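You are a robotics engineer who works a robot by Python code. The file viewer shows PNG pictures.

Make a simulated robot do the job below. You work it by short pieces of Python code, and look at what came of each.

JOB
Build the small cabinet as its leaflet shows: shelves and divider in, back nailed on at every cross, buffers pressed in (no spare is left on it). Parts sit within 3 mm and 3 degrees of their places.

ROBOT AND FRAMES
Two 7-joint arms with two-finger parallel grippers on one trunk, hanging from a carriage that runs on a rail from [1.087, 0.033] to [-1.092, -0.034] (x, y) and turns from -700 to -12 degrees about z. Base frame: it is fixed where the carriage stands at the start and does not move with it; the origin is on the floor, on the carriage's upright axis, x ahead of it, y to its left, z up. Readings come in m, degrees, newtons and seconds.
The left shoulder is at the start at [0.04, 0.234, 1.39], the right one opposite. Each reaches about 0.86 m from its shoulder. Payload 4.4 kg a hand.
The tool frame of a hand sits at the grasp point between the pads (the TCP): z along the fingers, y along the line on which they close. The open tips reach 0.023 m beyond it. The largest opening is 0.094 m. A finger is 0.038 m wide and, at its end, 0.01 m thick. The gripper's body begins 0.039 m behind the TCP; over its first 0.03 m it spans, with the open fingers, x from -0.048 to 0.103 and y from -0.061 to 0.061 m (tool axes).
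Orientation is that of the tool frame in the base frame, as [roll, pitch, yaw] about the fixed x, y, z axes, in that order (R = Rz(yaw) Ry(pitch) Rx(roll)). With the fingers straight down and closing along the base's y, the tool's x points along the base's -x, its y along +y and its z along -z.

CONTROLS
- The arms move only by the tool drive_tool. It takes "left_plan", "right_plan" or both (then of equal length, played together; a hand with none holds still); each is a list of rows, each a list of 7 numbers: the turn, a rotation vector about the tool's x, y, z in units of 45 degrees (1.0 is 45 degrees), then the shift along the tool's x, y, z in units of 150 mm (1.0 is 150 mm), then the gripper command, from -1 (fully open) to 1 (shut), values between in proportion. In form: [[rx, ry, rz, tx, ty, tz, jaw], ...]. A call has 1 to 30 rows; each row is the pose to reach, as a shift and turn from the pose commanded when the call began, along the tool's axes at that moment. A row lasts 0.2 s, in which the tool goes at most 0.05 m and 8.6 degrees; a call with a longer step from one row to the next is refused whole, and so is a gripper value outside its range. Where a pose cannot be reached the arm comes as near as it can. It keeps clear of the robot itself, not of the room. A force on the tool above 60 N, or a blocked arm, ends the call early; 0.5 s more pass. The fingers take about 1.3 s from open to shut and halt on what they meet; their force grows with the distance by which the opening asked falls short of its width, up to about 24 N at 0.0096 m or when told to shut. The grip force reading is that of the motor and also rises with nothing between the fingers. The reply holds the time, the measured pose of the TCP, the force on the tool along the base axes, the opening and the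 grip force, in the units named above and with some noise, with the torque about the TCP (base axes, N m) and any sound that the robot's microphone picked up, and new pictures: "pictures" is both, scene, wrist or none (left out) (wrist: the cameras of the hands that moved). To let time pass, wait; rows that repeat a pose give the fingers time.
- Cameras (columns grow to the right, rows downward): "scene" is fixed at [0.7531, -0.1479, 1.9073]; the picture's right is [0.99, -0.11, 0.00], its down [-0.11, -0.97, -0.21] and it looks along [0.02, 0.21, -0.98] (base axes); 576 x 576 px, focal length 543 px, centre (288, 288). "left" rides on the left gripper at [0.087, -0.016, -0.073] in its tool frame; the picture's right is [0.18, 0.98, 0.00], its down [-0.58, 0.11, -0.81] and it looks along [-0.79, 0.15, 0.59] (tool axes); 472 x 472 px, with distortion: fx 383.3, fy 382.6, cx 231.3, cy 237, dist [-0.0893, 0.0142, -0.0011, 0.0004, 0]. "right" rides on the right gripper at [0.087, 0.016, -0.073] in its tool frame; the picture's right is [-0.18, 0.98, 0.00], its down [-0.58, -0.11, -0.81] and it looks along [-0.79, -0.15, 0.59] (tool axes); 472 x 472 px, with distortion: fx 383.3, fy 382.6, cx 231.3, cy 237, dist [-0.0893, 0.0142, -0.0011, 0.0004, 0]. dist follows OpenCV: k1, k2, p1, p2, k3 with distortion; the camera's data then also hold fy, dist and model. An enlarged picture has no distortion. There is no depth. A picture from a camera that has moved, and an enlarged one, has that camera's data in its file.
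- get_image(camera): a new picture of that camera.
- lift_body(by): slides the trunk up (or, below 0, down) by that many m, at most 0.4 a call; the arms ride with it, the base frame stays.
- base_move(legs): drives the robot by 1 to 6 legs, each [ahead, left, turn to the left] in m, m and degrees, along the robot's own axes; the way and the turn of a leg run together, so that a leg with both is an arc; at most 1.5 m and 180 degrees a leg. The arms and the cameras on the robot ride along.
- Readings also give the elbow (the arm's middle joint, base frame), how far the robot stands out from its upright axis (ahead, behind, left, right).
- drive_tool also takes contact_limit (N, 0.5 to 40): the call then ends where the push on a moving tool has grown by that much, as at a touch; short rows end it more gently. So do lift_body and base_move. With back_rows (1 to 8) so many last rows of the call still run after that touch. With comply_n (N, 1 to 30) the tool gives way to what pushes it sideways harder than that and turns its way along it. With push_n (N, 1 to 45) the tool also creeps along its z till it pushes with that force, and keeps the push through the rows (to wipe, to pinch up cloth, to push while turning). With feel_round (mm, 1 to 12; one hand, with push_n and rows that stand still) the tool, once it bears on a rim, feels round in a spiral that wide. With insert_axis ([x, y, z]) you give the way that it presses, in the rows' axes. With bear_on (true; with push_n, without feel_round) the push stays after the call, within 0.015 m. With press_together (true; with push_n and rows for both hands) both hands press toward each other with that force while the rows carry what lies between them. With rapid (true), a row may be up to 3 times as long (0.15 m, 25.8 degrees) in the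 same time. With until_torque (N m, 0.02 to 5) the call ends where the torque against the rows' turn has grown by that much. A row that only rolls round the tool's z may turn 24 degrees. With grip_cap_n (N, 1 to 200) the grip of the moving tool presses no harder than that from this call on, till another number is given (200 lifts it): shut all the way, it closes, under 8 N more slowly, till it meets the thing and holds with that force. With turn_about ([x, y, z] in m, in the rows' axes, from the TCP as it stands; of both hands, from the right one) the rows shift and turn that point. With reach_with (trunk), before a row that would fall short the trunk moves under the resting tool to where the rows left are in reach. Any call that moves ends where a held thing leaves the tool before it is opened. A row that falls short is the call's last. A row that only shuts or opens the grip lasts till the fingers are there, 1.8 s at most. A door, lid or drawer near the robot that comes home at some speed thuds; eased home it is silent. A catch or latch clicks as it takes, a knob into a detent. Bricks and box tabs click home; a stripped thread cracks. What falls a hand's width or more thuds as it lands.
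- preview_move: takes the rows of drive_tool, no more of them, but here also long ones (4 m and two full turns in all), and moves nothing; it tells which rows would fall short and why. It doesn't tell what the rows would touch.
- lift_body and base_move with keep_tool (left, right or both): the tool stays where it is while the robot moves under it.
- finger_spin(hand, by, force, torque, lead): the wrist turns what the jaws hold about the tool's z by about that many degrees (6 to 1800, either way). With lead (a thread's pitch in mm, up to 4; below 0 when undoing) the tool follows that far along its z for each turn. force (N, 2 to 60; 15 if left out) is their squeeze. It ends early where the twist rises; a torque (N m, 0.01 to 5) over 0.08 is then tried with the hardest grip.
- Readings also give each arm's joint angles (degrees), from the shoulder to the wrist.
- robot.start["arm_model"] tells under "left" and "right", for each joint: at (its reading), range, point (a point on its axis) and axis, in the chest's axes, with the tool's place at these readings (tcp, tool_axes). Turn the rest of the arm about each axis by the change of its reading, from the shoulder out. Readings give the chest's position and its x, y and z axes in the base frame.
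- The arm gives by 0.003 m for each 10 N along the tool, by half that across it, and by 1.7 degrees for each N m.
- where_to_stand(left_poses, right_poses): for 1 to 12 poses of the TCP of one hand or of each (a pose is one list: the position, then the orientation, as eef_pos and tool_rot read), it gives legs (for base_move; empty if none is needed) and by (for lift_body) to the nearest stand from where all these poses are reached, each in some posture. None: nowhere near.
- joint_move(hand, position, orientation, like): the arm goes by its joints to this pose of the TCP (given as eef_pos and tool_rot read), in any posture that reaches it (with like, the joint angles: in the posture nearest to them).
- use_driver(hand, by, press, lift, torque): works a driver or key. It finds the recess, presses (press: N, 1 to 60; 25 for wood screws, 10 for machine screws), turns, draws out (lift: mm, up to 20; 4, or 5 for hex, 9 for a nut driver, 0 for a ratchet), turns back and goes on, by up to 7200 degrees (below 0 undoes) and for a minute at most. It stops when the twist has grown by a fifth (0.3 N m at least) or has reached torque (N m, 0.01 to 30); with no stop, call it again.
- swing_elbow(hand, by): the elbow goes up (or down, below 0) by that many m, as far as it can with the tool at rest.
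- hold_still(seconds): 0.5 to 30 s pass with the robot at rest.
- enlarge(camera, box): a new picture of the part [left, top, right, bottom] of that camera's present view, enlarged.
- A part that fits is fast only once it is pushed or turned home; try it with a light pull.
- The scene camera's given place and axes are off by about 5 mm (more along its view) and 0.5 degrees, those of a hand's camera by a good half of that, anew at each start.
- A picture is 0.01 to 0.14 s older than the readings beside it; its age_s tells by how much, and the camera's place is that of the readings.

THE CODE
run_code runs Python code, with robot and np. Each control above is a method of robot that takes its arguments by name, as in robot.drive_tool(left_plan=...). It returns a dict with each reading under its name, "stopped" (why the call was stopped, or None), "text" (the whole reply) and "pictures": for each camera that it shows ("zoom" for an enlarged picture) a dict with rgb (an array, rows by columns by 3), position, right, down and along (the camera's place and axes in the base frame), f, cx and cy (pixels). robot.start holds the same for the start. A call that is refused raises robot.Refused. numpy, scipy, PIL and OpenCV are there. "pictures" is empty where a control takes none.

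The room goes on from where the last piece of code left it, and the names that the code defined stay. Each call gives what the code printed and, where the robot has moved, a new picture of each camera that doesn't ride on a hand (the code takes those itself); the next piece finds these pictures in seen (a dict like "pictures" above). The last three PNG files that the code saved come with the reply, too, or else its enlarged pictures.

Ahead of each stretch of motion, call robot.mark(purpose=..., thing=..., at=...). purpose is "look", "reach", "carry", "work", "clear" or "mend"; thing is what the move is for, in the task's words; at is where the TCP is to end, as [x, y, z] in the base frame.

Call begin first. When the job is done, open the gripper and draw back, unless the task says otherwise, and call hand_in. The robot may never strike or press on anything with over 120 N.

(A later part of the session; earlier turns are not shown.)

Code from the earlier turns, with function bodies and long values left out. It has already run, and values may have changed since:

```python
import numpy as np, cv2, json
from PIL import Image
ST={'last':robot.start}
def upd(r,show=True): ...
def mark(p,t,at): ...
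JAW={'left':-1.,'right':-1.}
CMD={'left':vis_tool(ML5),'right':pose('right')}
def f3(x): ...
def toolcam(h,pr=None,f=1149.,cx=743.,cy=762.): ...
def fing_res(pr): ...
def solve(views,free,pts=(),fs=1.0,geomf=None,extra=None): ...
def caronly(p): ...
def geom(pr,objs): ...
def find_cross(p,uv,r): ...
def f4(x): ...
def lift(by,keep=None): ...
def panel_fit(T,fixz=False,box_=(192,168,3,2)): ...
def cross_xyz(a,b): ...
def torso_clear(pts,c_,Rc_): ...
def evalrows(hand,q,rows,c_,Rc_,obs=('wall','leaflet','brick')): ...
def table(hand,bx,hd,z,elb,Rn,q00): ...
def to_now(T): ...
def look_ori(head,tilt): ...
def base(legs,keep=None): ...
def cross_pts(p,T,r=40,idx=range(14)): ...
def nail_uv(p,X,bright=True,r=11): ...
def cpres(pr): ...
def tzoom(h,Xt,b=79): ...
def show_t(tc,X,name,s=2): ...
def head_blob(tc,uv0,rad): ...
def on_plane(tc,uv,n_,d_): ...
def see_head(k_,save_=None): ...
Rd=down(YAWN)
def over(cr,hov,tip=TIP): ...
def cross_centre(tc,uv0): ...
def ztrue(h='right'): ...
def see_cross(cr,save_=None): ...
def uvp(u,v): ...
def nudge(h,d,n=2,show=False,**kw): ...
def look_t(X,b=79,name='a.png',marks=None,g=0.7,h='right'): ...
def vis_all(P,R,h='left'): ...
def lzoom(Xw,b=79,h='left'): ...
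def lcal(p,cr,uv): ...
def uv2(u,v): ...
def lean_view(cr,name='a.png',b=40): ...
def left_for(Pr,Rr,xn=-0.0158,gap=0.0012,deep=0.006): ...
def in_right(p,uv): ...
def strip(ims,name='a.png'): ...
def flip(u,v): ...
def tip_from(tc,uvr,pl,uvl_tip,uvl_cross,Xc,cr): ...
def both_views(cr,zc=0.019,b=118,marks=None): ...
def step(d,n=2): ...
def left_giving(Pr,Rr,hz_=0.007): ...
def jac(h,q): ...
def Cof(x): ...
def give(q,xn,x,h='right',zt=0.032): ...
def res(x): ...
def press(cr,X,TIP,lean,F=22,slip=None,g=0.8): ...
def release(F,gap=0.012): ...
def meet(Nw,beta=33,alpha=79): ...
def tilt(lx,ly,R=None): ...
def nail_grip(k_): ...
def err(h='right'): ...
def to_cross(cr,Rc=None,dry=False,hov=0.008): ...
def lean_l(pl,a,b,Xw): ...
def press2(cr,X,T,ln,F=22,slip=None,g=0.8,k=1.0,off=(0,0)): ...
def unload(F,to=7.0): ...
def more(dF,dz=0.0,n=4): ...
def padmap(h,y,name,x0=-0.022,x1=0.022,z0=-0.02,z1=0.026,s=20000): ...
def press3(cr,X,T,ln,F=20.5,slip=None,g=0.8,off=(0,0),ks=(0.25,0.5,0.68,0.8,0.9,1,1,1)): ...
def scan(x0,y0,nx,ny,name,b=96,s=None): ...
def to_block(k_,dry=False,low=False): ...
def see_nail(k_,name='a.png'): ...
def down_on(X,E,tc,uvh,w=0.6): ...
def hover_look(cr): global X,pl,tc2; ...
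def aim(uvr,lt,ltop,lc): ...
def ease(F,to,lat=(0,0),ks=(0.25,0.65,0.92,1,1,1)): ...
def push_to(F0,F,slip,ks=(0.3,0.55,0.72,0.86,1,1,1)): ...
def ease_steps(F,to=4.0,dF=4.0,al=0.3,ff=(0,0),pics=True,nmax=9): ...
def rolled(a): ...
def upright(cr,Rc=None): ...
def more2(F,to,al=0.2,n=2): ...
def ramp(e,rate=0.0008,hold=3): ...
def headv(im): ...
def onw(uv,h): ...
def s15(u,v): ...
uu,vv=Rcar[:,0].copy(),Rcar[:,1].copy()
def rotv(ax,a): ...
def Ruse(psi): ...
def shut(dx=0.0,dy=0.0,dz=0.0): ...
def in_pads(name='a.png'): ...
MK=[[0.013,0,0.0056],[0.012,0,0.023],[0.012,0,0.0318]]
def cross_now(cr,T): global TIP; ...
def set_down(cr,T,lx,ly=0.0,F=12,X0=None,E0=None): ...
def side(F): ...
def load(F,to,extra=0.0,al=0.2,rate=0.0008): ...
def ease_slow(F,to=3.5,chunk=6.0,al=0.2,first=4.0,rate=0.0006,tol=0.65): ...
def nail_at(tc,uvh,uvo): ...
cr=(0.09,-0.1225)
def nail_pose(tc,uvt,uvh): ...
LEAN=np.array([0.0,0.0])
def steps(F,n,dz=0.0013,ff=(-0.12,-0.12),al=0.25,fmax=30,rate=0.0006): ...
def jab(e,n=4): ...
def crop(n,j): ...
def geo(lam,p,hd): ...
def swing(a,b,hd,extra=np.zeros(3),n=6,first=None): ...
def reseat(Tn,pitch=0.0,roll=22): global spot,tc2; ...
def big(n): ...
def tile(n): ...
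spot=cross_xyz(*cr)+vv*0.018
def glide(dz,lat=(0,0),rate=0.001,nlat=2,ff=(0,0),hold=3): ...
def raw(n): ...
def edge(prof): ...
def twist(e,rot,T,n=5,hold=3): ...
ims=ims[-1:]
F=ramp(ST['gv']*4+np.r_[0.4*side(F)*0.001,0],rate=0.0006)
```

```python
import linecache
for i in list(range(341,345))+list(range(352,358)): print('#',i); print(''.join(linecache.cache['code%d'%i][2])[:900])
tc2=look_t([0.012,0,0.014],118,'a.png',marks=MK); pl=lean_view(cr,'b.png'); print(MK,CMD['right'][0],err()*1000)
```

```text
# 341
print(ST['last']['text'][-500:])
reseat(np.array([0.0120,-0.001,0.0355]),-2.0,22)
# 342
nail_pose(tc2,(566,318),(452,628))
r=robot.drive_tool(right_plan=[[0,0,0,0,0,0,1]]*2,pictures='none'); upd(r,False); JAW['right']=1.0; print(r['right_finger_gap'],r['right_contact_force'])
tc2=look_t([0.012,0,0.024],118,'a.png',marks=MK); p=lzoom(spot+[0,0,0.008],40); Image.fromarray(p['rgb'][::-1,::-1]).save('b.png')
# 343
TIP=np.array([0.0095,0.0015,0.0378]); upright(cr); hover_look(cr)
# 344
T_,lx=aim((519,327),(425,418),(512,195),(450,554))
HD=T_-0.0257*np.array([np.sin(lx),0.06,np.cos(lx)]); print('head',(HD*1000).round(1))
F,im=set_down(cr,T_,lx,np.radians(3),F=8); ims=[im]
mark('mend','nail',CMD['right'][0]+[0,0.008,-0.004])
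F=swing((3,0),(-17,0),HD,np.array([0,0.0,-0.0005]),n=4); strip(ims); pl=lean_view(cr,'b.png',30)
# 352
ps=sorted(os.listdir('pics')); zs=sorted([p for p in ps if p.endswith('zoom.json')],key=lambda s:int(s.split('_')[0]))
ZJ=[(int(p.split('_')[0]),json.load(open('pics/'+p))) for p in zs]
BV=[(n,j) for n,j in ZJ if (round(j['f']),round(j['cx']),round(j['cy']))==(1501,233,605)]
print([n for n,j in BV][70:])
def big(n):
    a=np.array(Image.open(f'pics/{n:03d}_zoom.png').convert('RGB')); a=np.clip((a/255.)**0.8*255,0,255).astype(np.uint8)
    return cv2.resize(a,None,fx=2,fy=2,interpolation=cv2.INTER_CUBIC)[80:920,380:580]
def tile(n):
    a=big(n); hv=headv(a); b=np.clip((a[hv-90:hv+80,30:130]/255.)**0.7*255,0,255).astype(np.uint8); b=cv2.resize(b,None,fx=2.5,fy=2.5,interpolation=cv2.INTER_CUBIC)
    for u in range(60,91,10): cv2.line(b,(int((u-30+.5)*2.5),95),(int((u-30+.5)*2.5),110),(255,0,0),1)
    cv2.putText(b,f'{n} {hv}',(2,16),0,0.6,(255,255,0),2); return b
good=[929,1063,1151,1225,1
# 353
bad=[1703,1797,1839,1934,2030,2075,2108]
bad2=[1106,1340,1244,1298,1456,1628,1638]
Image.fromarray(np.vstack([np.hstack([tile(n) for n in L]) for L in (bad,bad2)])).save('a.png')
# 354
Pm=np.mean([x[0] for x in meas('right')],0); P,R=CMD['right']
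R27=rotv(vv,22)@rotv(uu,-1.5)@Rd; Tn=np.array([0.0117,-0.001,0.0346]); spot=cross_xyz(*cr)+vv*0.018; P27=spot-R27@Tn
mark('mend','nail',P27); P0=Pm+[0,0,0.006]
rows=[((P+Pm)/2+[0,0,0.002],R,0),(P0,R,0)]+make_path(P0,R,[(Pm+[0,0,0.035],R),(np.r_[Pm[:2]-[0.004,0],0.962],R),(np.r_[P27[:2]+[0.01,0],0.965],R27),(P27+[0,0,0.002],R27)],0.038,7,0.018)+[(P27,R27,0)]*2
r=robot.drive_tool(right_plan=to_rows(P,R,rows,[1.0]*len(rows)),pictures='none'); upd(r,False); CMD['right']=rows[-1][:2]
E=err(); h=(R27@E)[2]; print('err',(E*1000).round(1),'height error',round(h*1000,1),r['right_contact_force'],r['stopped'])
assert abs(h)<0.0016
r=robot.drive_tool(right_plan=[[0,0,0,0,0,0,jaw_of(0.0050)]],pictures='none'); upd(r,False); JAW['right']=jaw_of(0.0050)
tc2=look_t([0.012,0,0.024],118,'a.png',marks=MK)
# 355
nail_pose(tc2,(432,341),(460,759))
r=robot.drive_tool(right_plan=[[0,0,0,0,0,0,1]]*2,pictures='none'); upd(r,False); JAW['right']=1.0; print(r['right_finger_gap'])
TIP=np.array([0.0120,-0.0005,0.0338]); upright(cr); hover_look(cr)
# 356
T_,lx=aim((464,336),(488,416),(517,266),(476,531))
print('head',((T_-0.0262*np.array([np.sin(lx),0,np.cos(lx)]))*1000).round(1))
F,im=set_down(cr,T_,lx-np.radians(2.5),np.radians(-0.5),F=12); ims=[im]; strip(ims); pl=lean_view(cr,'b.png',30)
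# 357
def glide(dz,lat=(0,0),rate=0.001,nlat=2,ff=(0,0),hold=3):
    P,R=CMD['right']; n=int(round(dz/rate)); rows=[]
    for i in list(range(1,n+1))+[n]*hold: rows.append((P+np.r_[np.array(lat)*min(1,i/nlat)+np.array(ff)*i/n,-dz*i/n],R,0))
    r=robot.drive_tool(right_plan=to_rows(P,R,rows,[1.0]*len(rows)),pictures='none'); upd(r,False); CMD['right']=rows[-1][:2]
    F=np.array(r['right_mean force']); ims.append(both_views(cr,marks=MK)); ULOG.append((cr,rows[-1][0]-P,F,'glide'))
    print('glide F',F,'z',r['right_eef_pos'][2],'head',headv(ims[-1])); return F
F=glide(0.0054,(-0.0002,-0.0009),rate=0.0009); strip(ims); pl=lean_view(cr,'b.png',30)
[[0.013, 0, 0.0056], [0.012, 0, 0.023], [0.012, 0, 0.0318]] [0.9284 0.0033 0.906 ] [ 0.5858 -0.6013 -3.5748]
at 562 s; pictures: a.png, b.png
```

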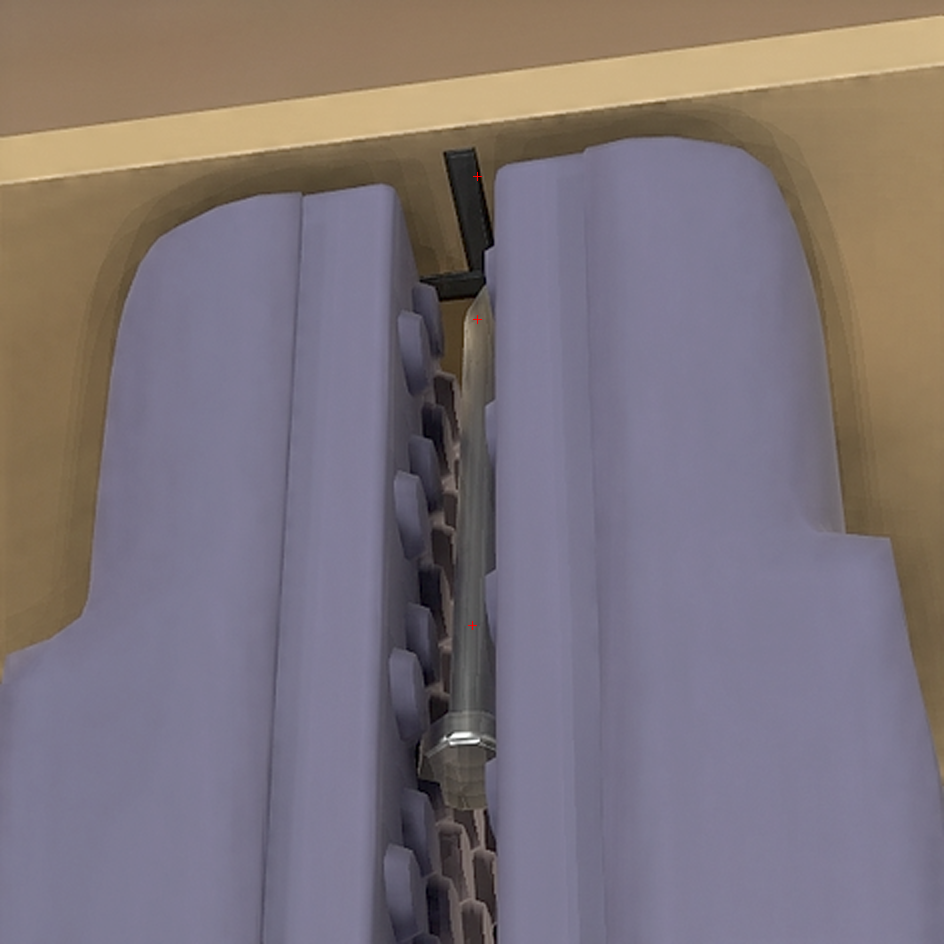

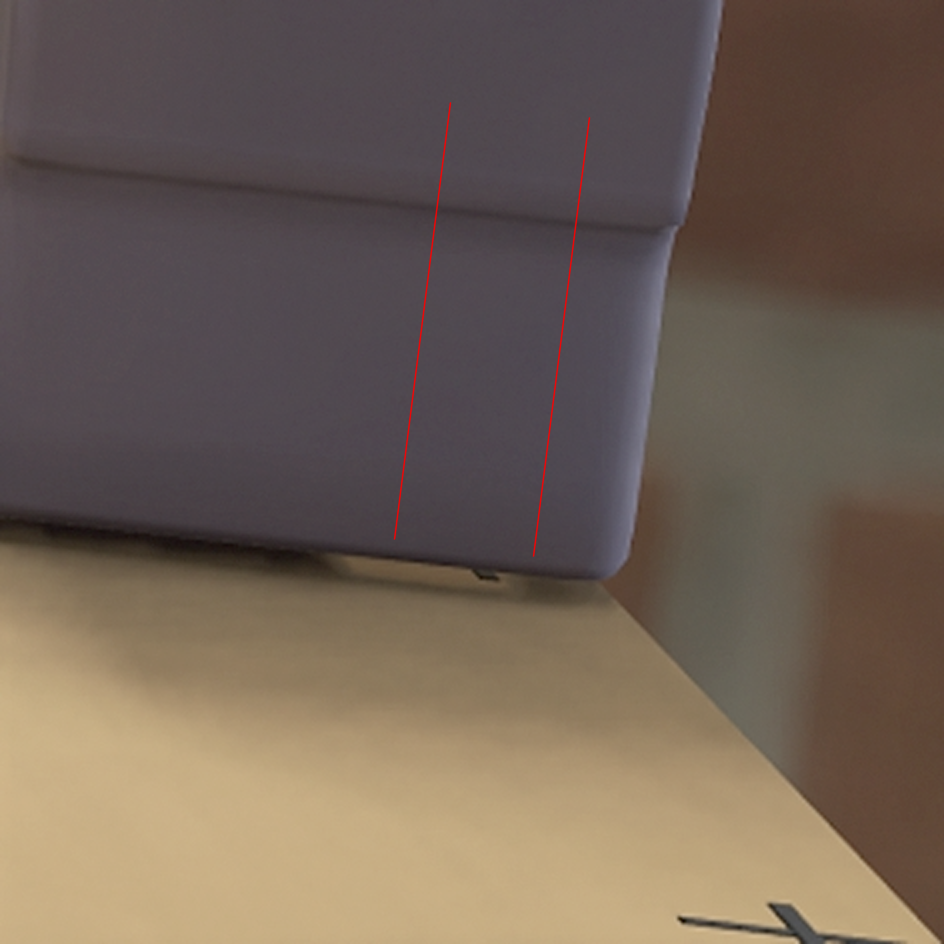

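```python
nail_pose(tc2,(488,284),(457,775))
reseat(np.array([0.0120,-0.001,0.0346]),0.0,22)
```

```text
tip [11.8  0.4 25.2] head [12.6 -0.6 -0.9]
tip [12.4  0.5 24.5] head [13.4 -0.4 -1.6]
tip [12.9  0.6 23.8] head [14.1 -0.3 -2.3]
err [ 0.3 -0.1 -1.4] height error 1.3 [-0.2, 0.1, -0.4] None
at 565 s; pictures: scene, a.png, b.png
```

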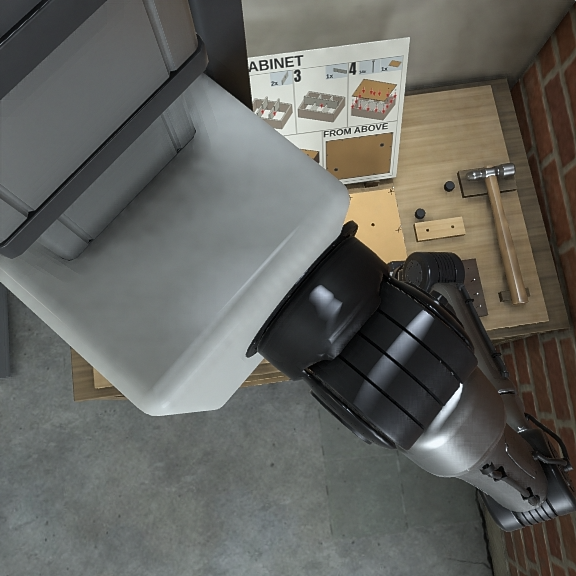

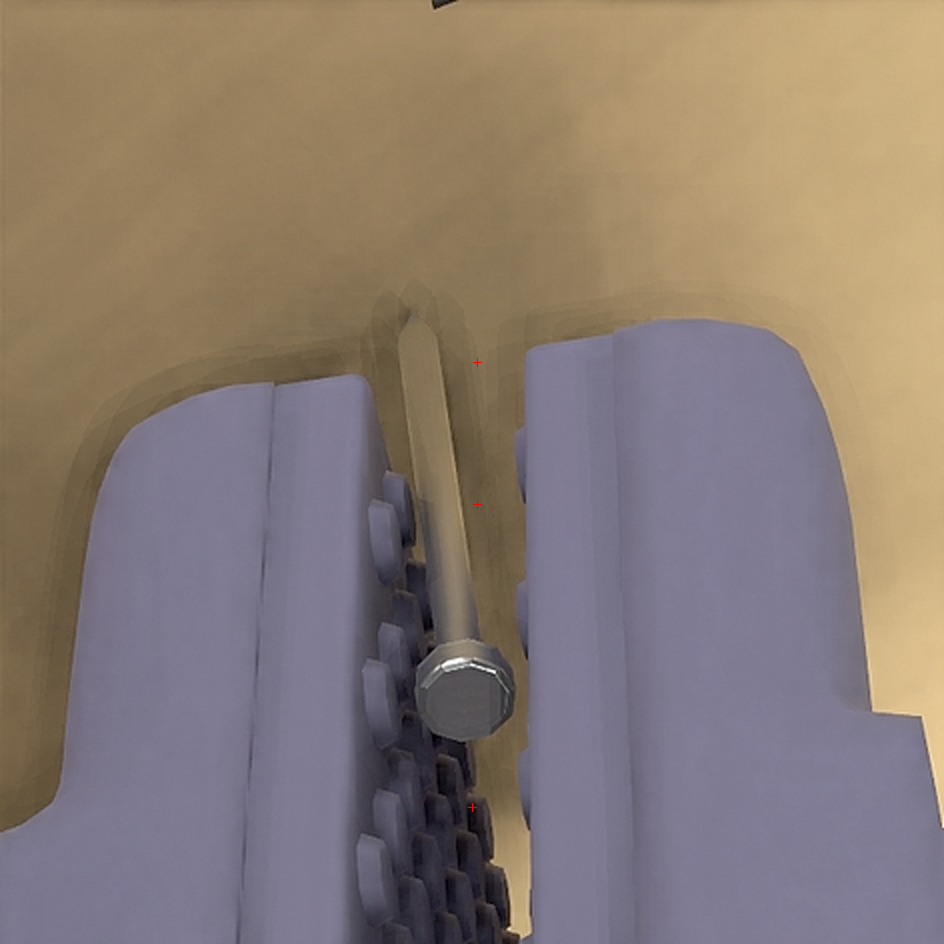

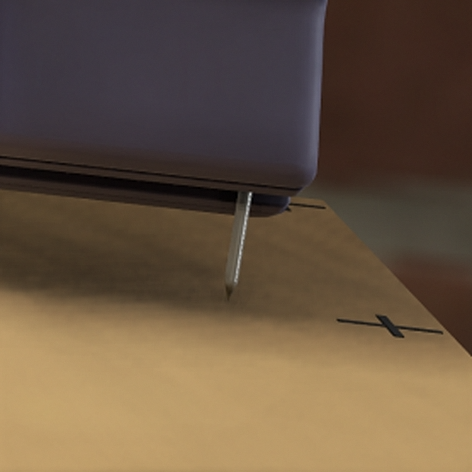

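```python
nail_pose(tc2,(415,315),(465,700))
r=robot.drive_tool(right_plan=[[0,0,0,0,0,0,1]]*2,pictures='none'); upd(r,False); JAW['right']=1.0; print(r['right_finger_gap'])
tc2=look_t([0.012,0,0.024],118,'a.png',marks=MK); p=lzoom(spot+[0,0,0.008],40); Image.fromarray(p['rgb'][::-1,::-1]).save('b.png')
```

```text
tip [11.6 -2.7 36. ] head [13.9 -0.1 10.1]
tip [12.1 -2.6 35.3] head [14.5  0.   9.4]
tip [12.6 -2.5 34.6] head [15.1  0.1  8.7]
0.002
at 565 s; pictures: scene, a.png, b.png
```

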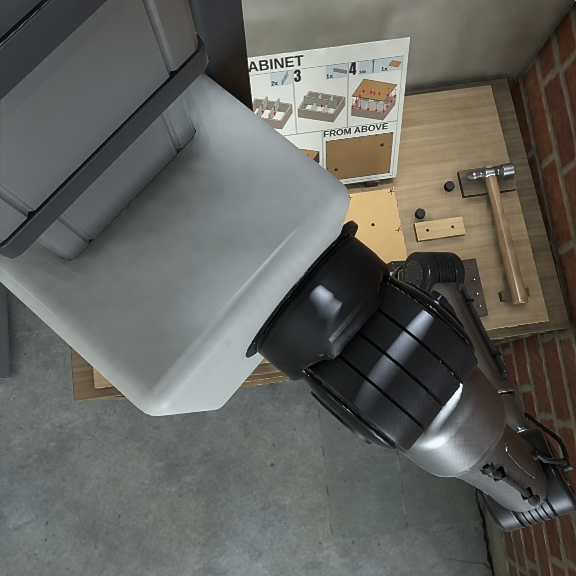

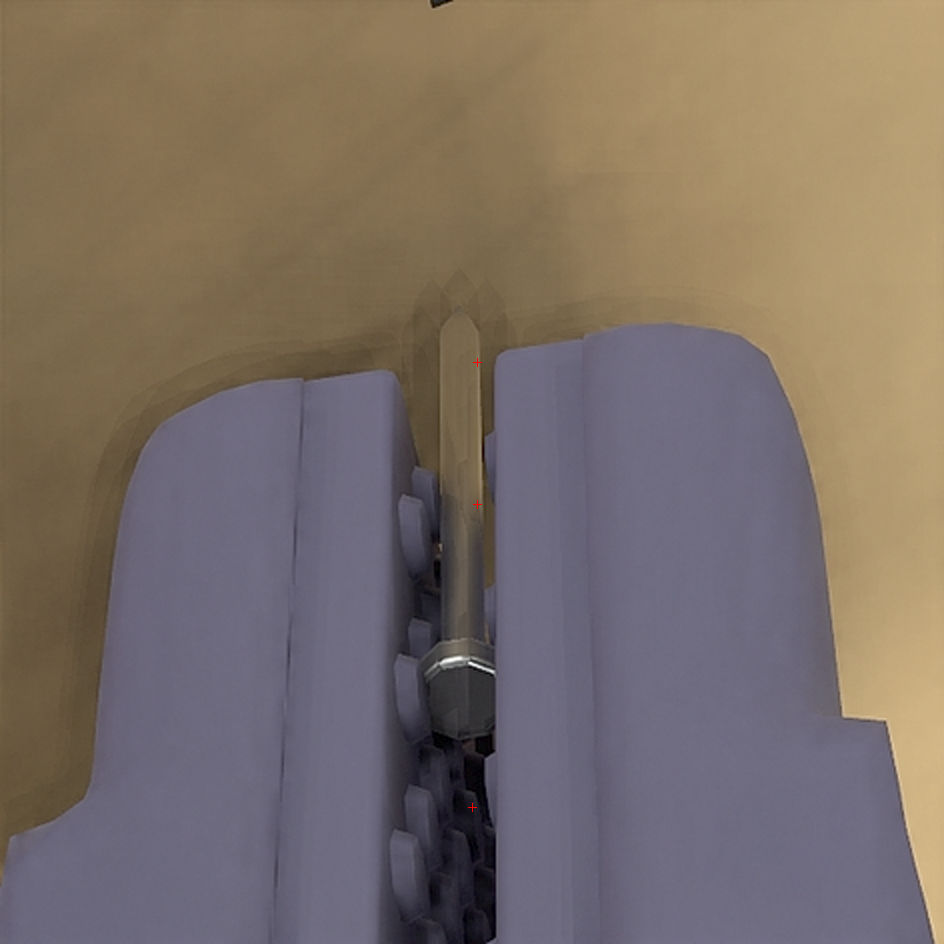

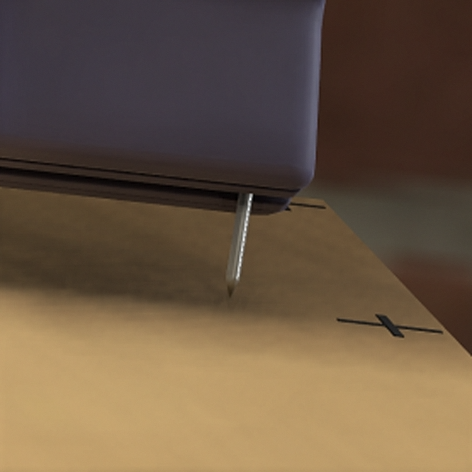

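```python
TIP=np.array([0.0120,-0.0007,0.0357]); RB=rotv(vv,-4.5)@Rd
print(Rd.round(3),RB.round(3))
upright(cr,RB); hover_look(cr)
```

```text
[[ 0.032 -0.999 -0.   ]
 [-0.999 -0.032 -0.   ]
 [ 0.     0.    -1.   ]] [[ 0.032 -0.996  0.078]
 [-0.999 -0.032  0.002]
 [-0.    -0.078 -0.997]]
err [ 0.  -1.  -0.7] 0.002
cross in tool [12.9  1.3 43.1] expected [12.  -0.8 43.3] score 0.8
at 567 s; pictures: scene, b.png, a.png
```

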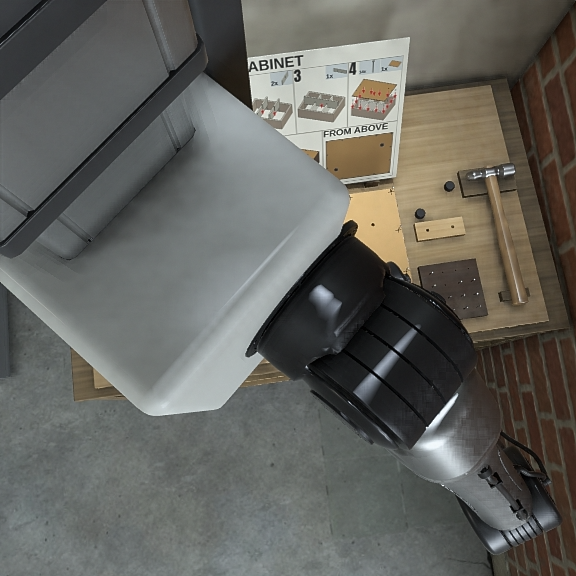

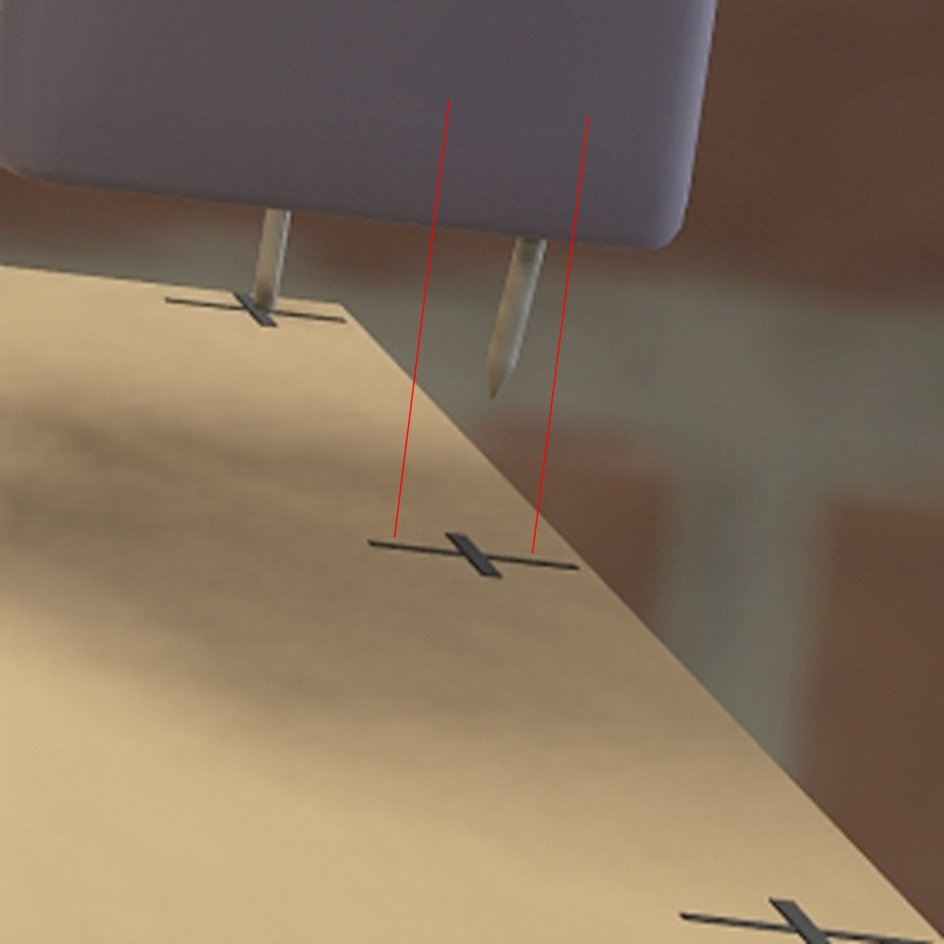

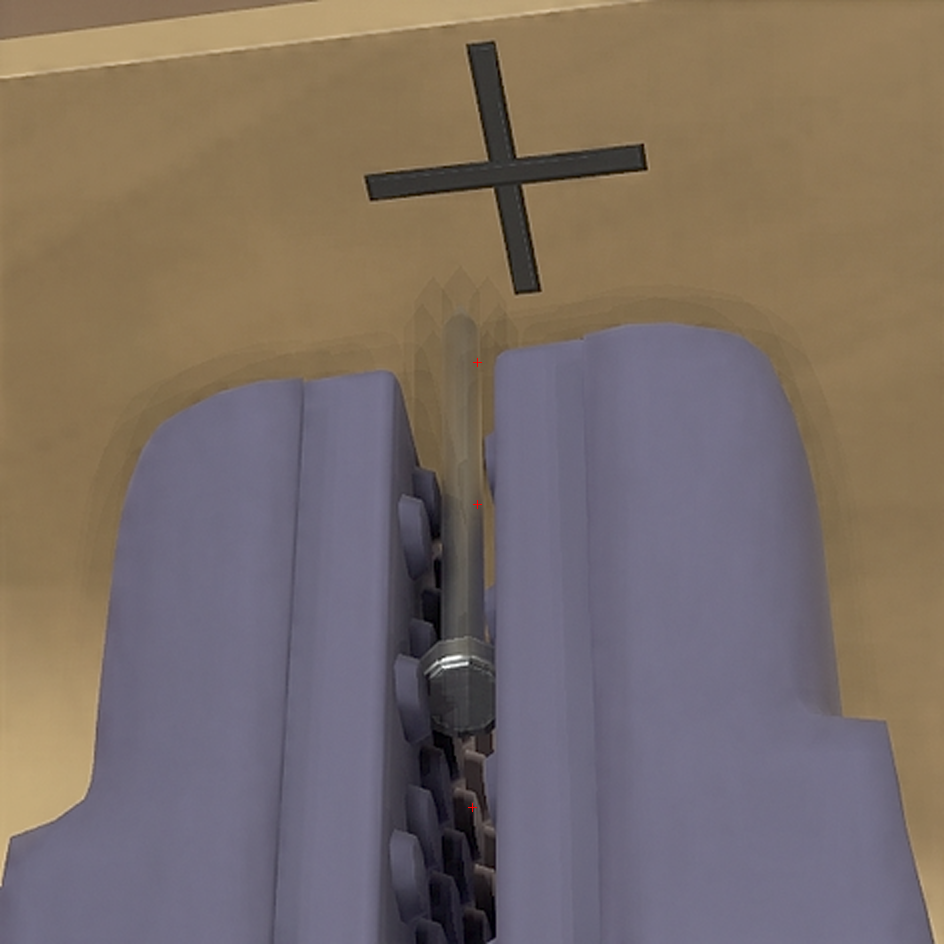

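```python
GV=np.array([0.03,0.02,0.35])*0.001
def set_side(cr,T,lx,sy,F=11):
    """T: the nail's point (tool), lx: its lean in the pads, sy: the hand's shift along its y (mm) once the point is down"""
    X0,E0,s,_,_=cross_now(cr,T)
    P,R=CMD['right']; d=X0-T+E0*[0.5,0.7,0.7]-[0.0001,0.0007,0]+R[2]*0.0028
    mark('carry','nail',P+R@d-[0,0,0.002])
    r=robot.drive_tool(right_plan=[[0,0,0,*(d*k/0.15),1] for k in ([0.8,0.8,0.45],[1,1,0.85],[1,1,1])],pictures='none'); upd(r,False); CMD['right']=(P+R@d,R)
    X1,E1,s,_,_=cross_now(cr,T); P,R=CMD['right']; w=R@(X1-T); print('near: cross-tip (world)',(w*1000).round(1),'err',(E1*1000).round(1),round(float(s),2),r['right_contact_force'])
    ST['gv']=GV; d=np.r_[w[:2]*0.7,w[2]+0.3*(R@E1)[2]]; sh=R@np.array([np.sin(lx)*0.0262,sy*0.001,0]); sh[2]=0
    a=[np.r_[d[:2]*0.9,d[2]*0.5],d]+[d-GV*F*k1+sh*k2 for k1,k2 in ((0.35,0.05),(0.65,0.35),(0.88,0.75),(1,1),(1,1),(1,1),(1,1))]
    mark('work','nail',P+d+sh)
    r=robot.drive_tool(right_plan=[[0,0,0,*(R.T@x/0.15),1] for x in a],pictures='none'); upd(r,False); CMD['right']=(P+a[-1],R)
    F_=np.array(r['right_mean force']); im=both_views(cr,marks=MK); print('down F',F_,'head',headv(im),r['stopped'] or ''); return F_,im
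T_,lx=aim((460,305),(493,397),(531,240),(473,555))
F,im=set_side(cr,T_,lx,-3.2); ims=[im]; strip(ims); pl=lean_view(cr,'b.png',30)
```

```text
tip [13.16 -0.5  34.02] cross [12.92  1.34 43.11] lean -6.2
near: cross-tip (world) [-1.4 -0.5 -2.2] err [-0.7 -0.7  0.6] 0.83 [0.1, 0.3, 0.3]
down F [-1.39 -1.79 12.  ] head 495
at 570 s; pictures: scene, a.png, b.png
```

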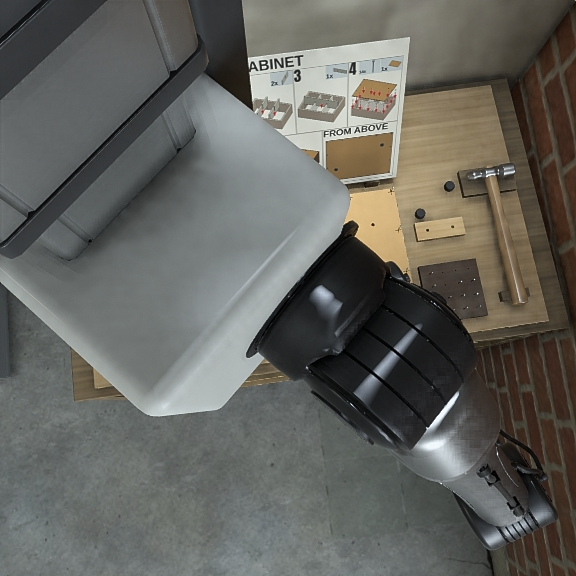

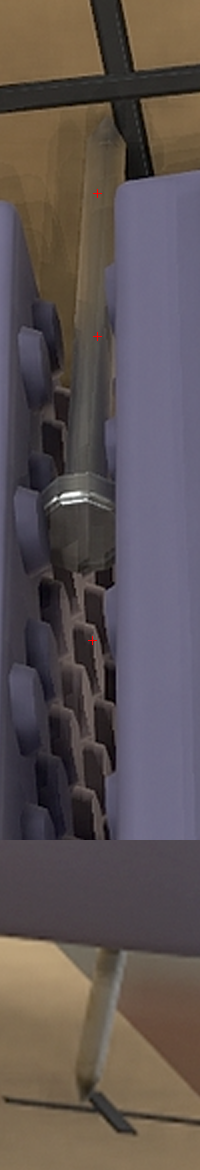

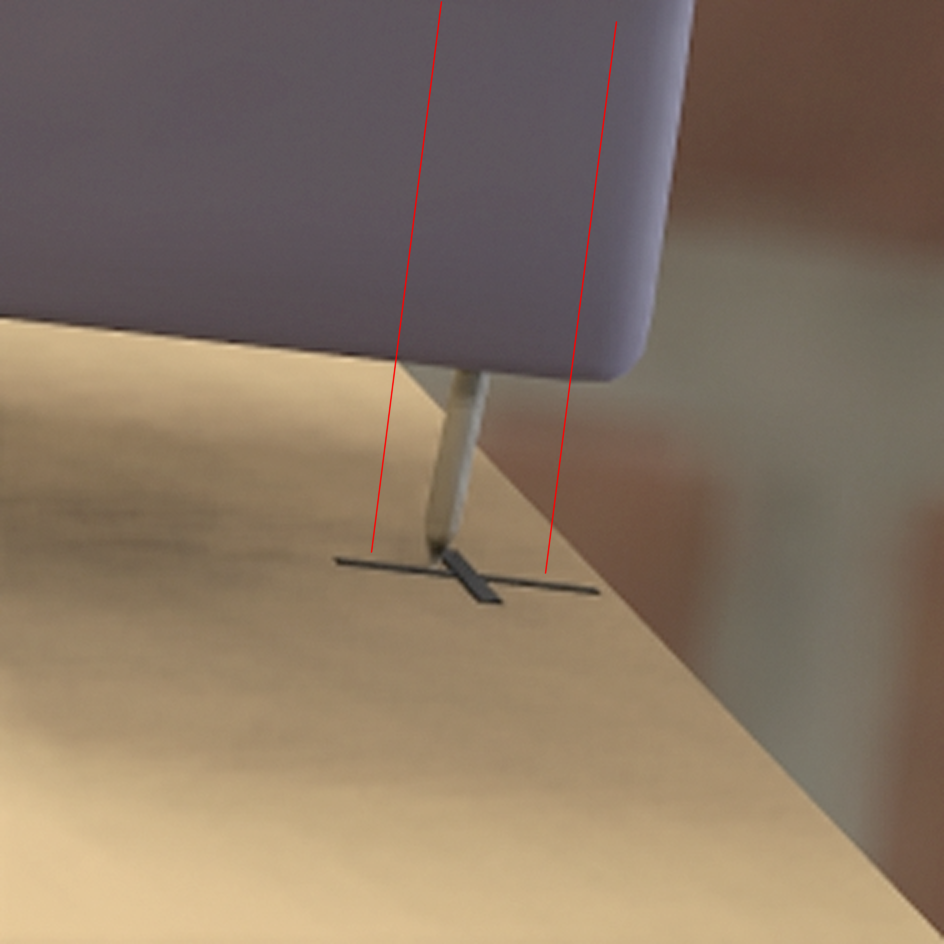

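```python
F=ramp(np.array([0.0003,0.0014,-0.0008]),rate=0.0008)
F=ramp(np.array([0.0001,0.0,-0.0012]),rate=0.0006)
strip(ims); pl=lean_view(cr,'b.png',30)
```

```text
[ 0.3  1.4 -0.8] F [-1.17 -1.04 13.41] T [-0.23, 0.02, -0.04] z 0.9198 head 500 
[ 0.1  0.  -1.2] F [-2.22  0.85 16.17] T [-0.23, 0.03, -0.05] z 0.9183 head 514
at 573 s; pictures: scene, a.png, b.png
```

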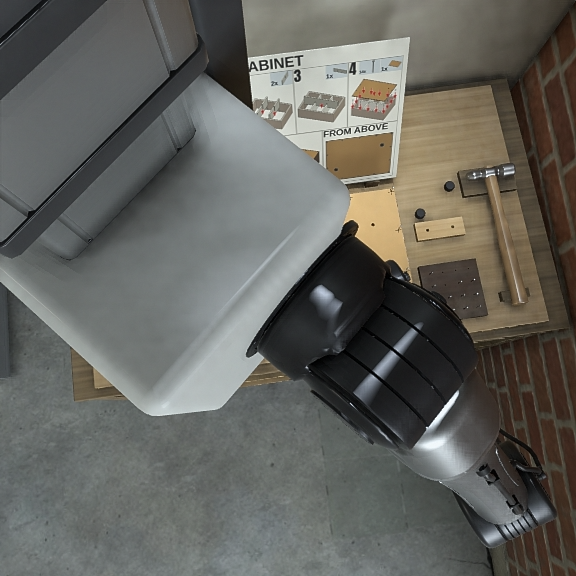

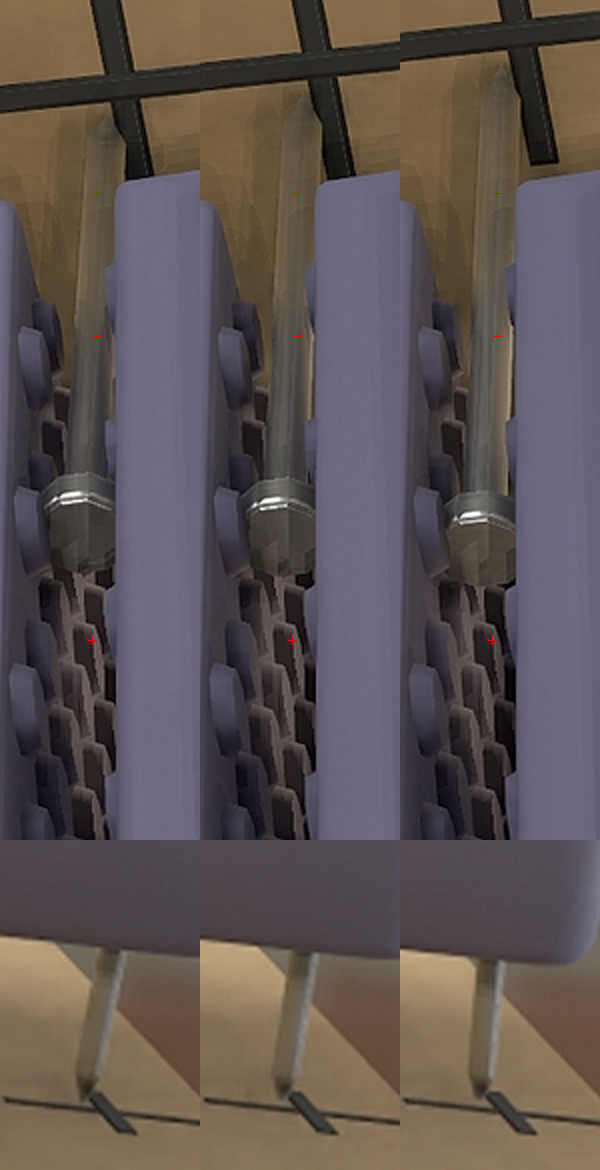

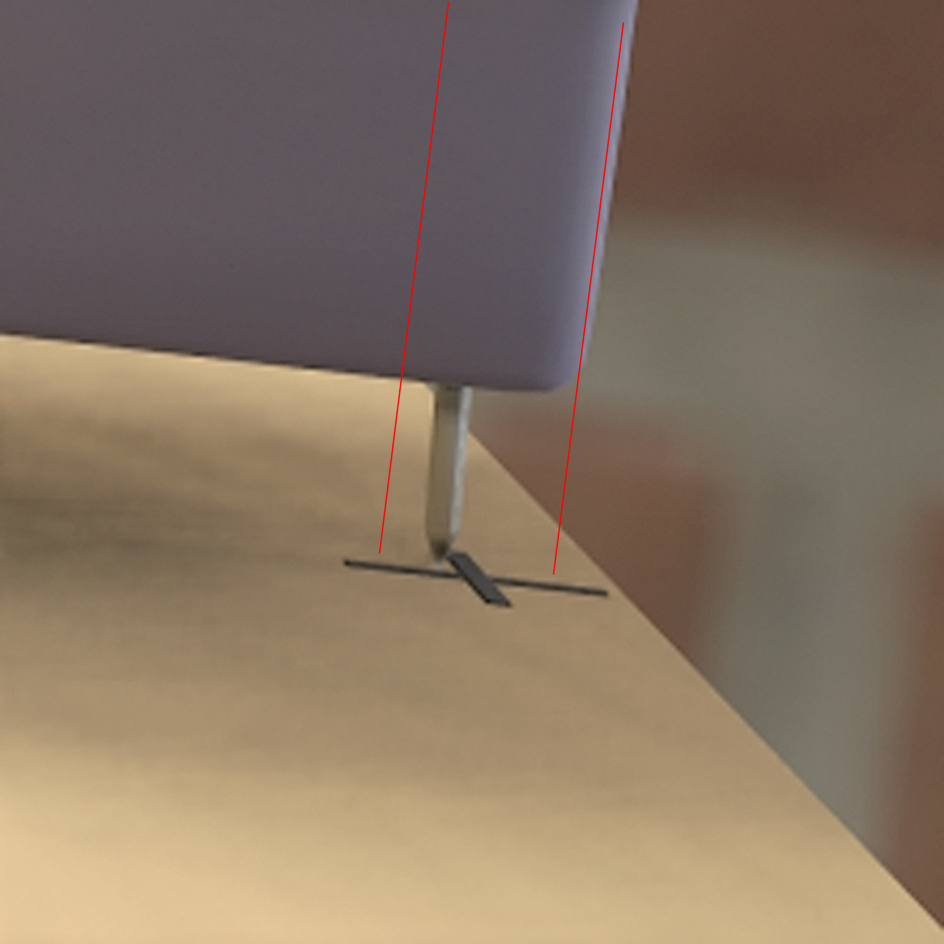

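```python
F=ramp(np.array([0.0006,-0.0007,-0.0005]),rate=0.0006)
strip(ims); pl=lean_view(cr,'b.png',30)
```

```text
[ 0.6 -0.7 -0.5] F [-2.06  0.92 15.56] T [-0.2, 0.04, -0.03] z 0.9178 head 526
at 574 s; pictures: scene, a.png, b.png
```

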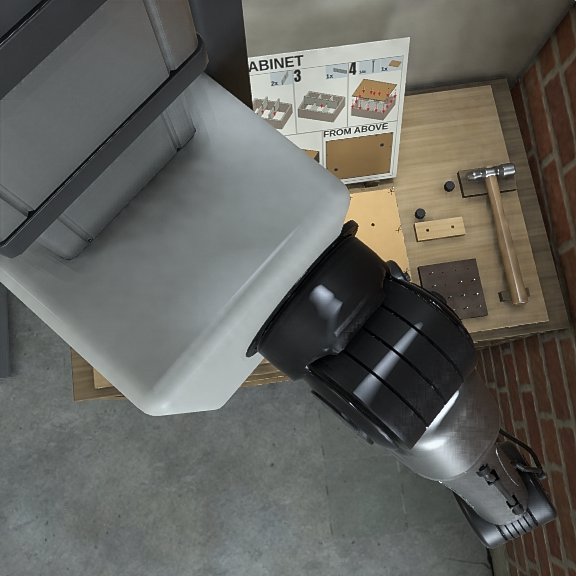

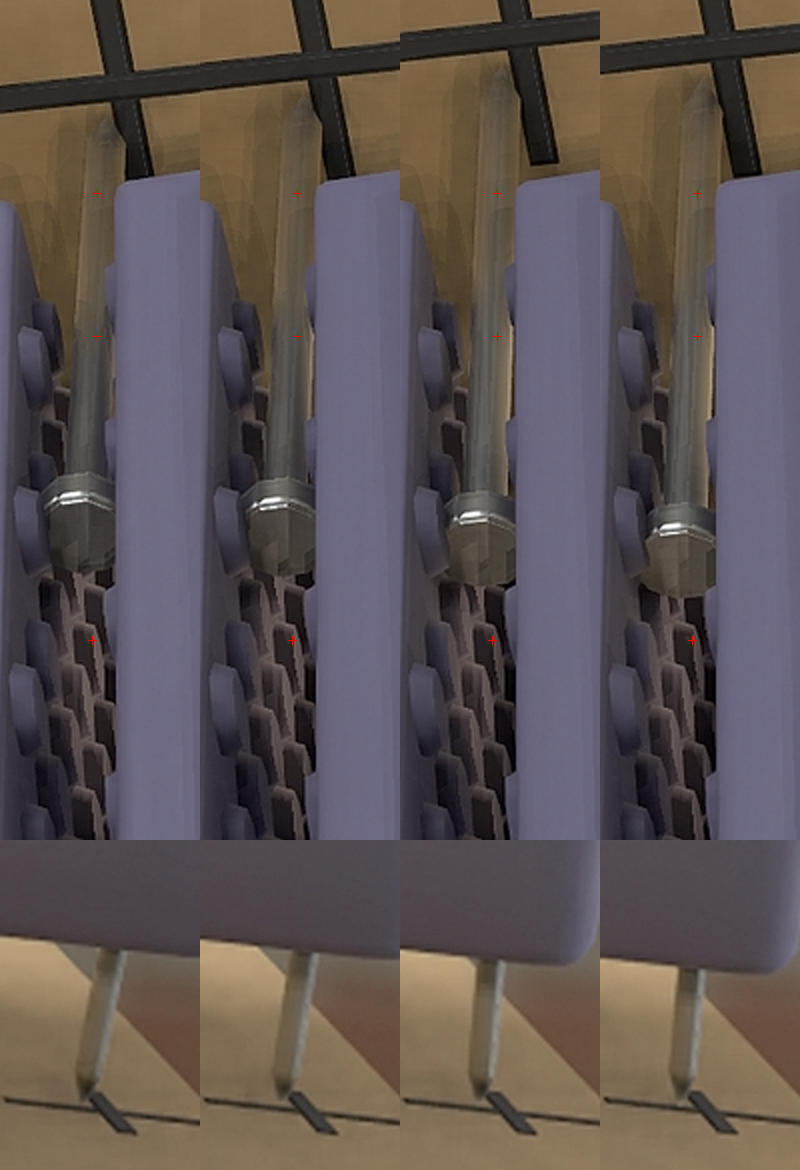

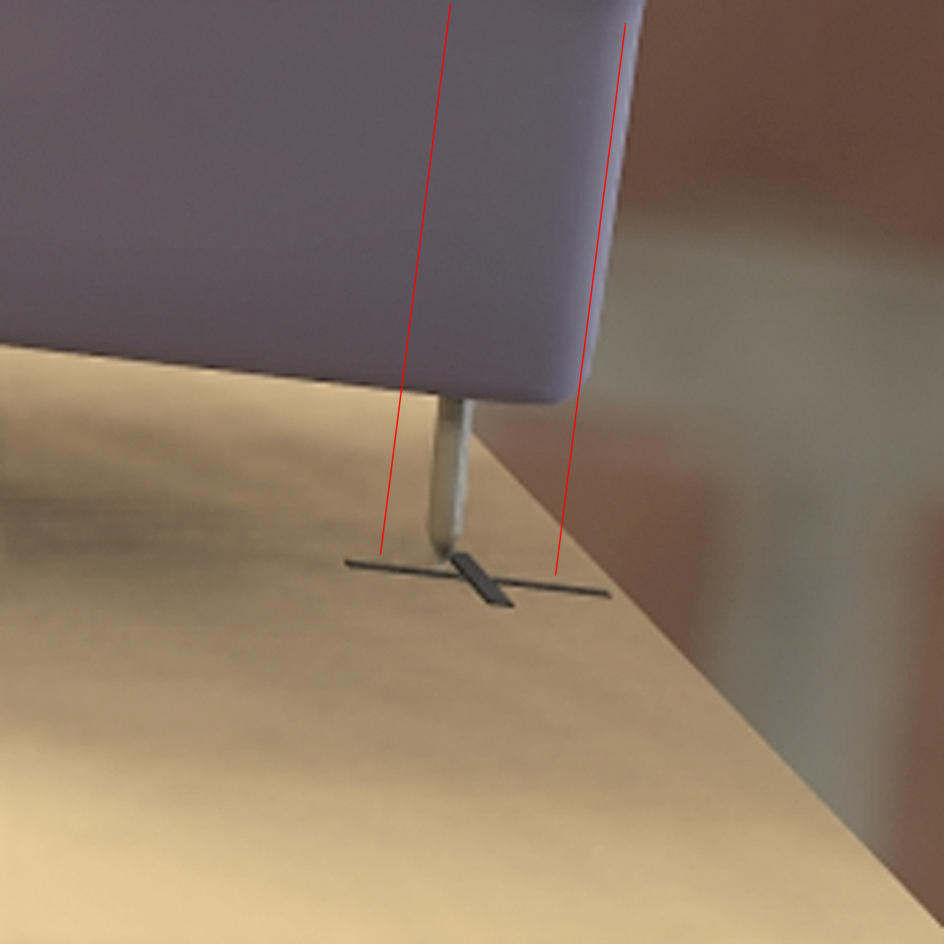

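```python
F=ramp(np.array([0.0010,-0.0006,-0.0006]),rate=0.0007)
strip(ims[-4:]); pl=lean_view(cr,'b.png',30)
```

```text
[ 1.  -0.6 -0.6] F [-4.42  1.73 16.18] T [-0.17, 0.08, -0.04] z 0.9174 head 539
at 575 s; pictures: scene, a.png, b.png
```

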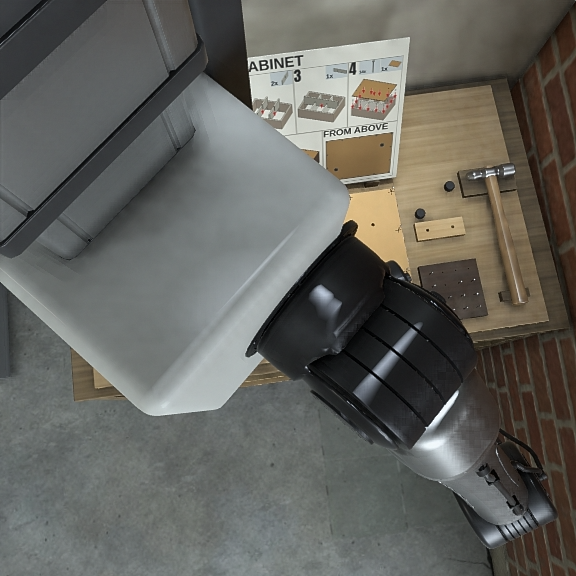

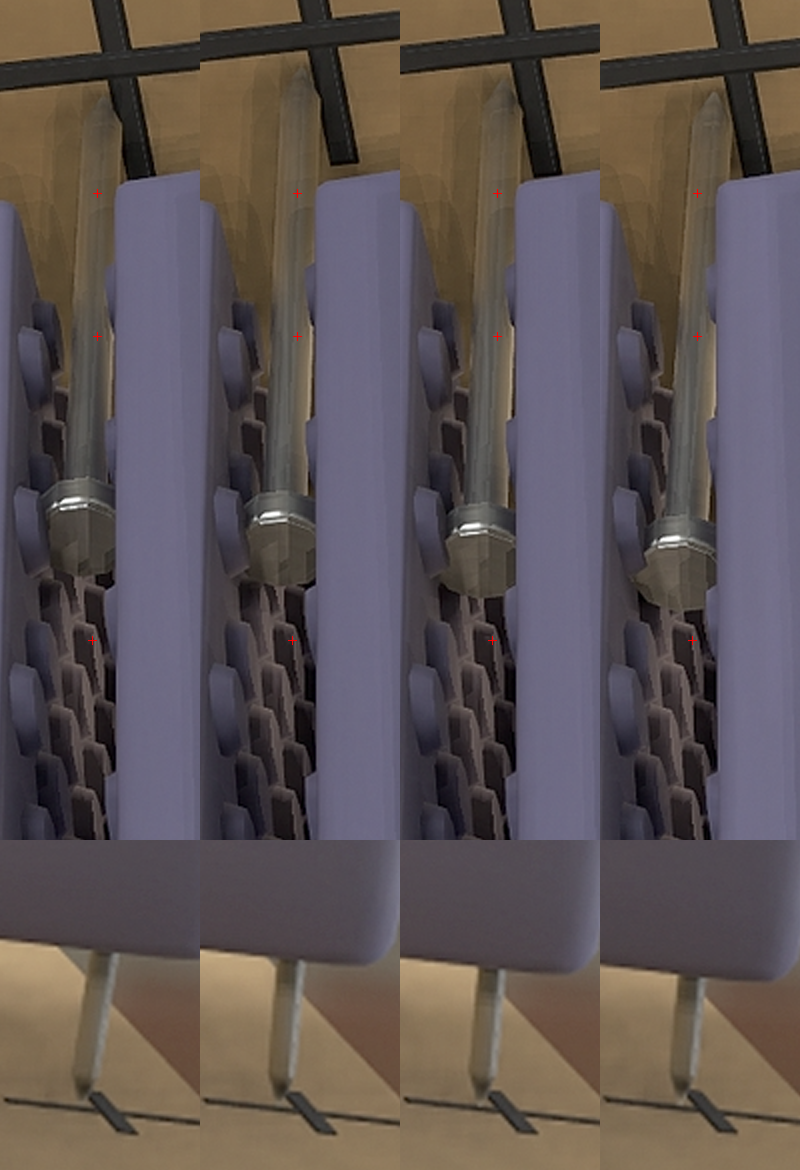

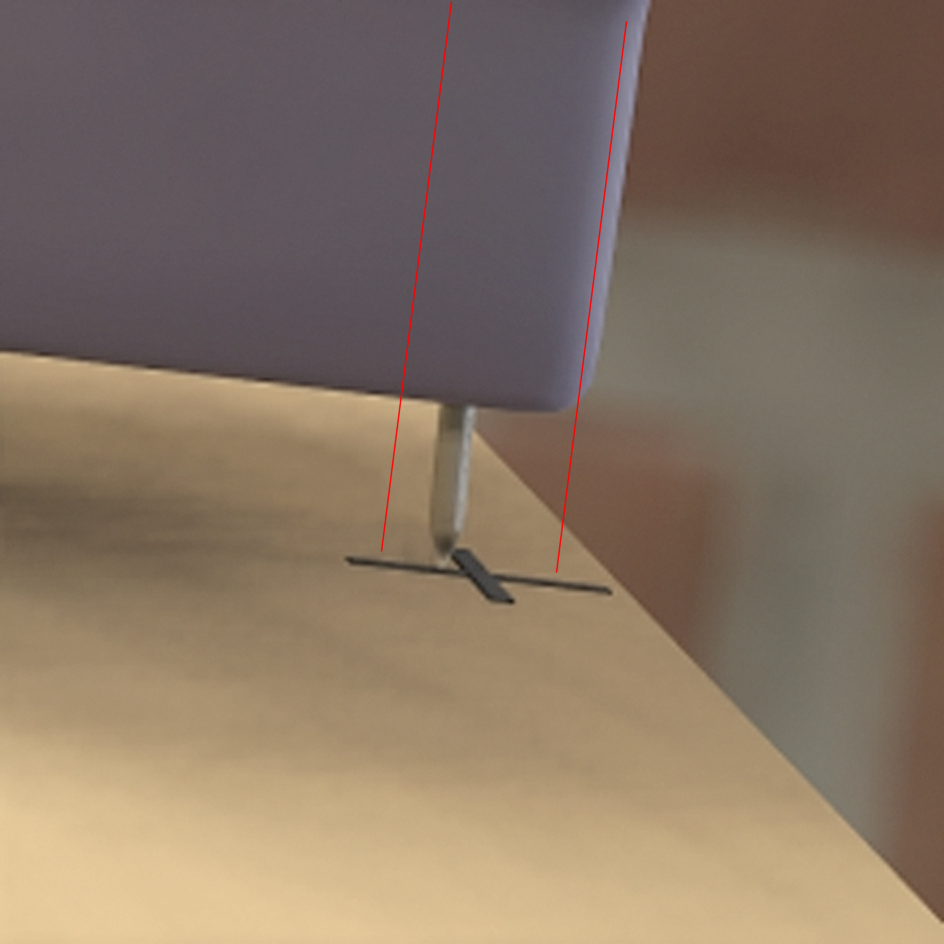

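```python
F=ramp(np.array([-0.0002,-0.0004,-0.0015]),rate=0.0008)
strip(ims[-4:]); pl=lean_view(cr,'b.png',30)
```

```text
[-0.2 -0.4 -1.5] F [-3.47  0.26 15.51] T [-0.21, 0.12, -0.08] z 0.9154 head 588
at 576 s; pictures: scene, a.png, b.png
```

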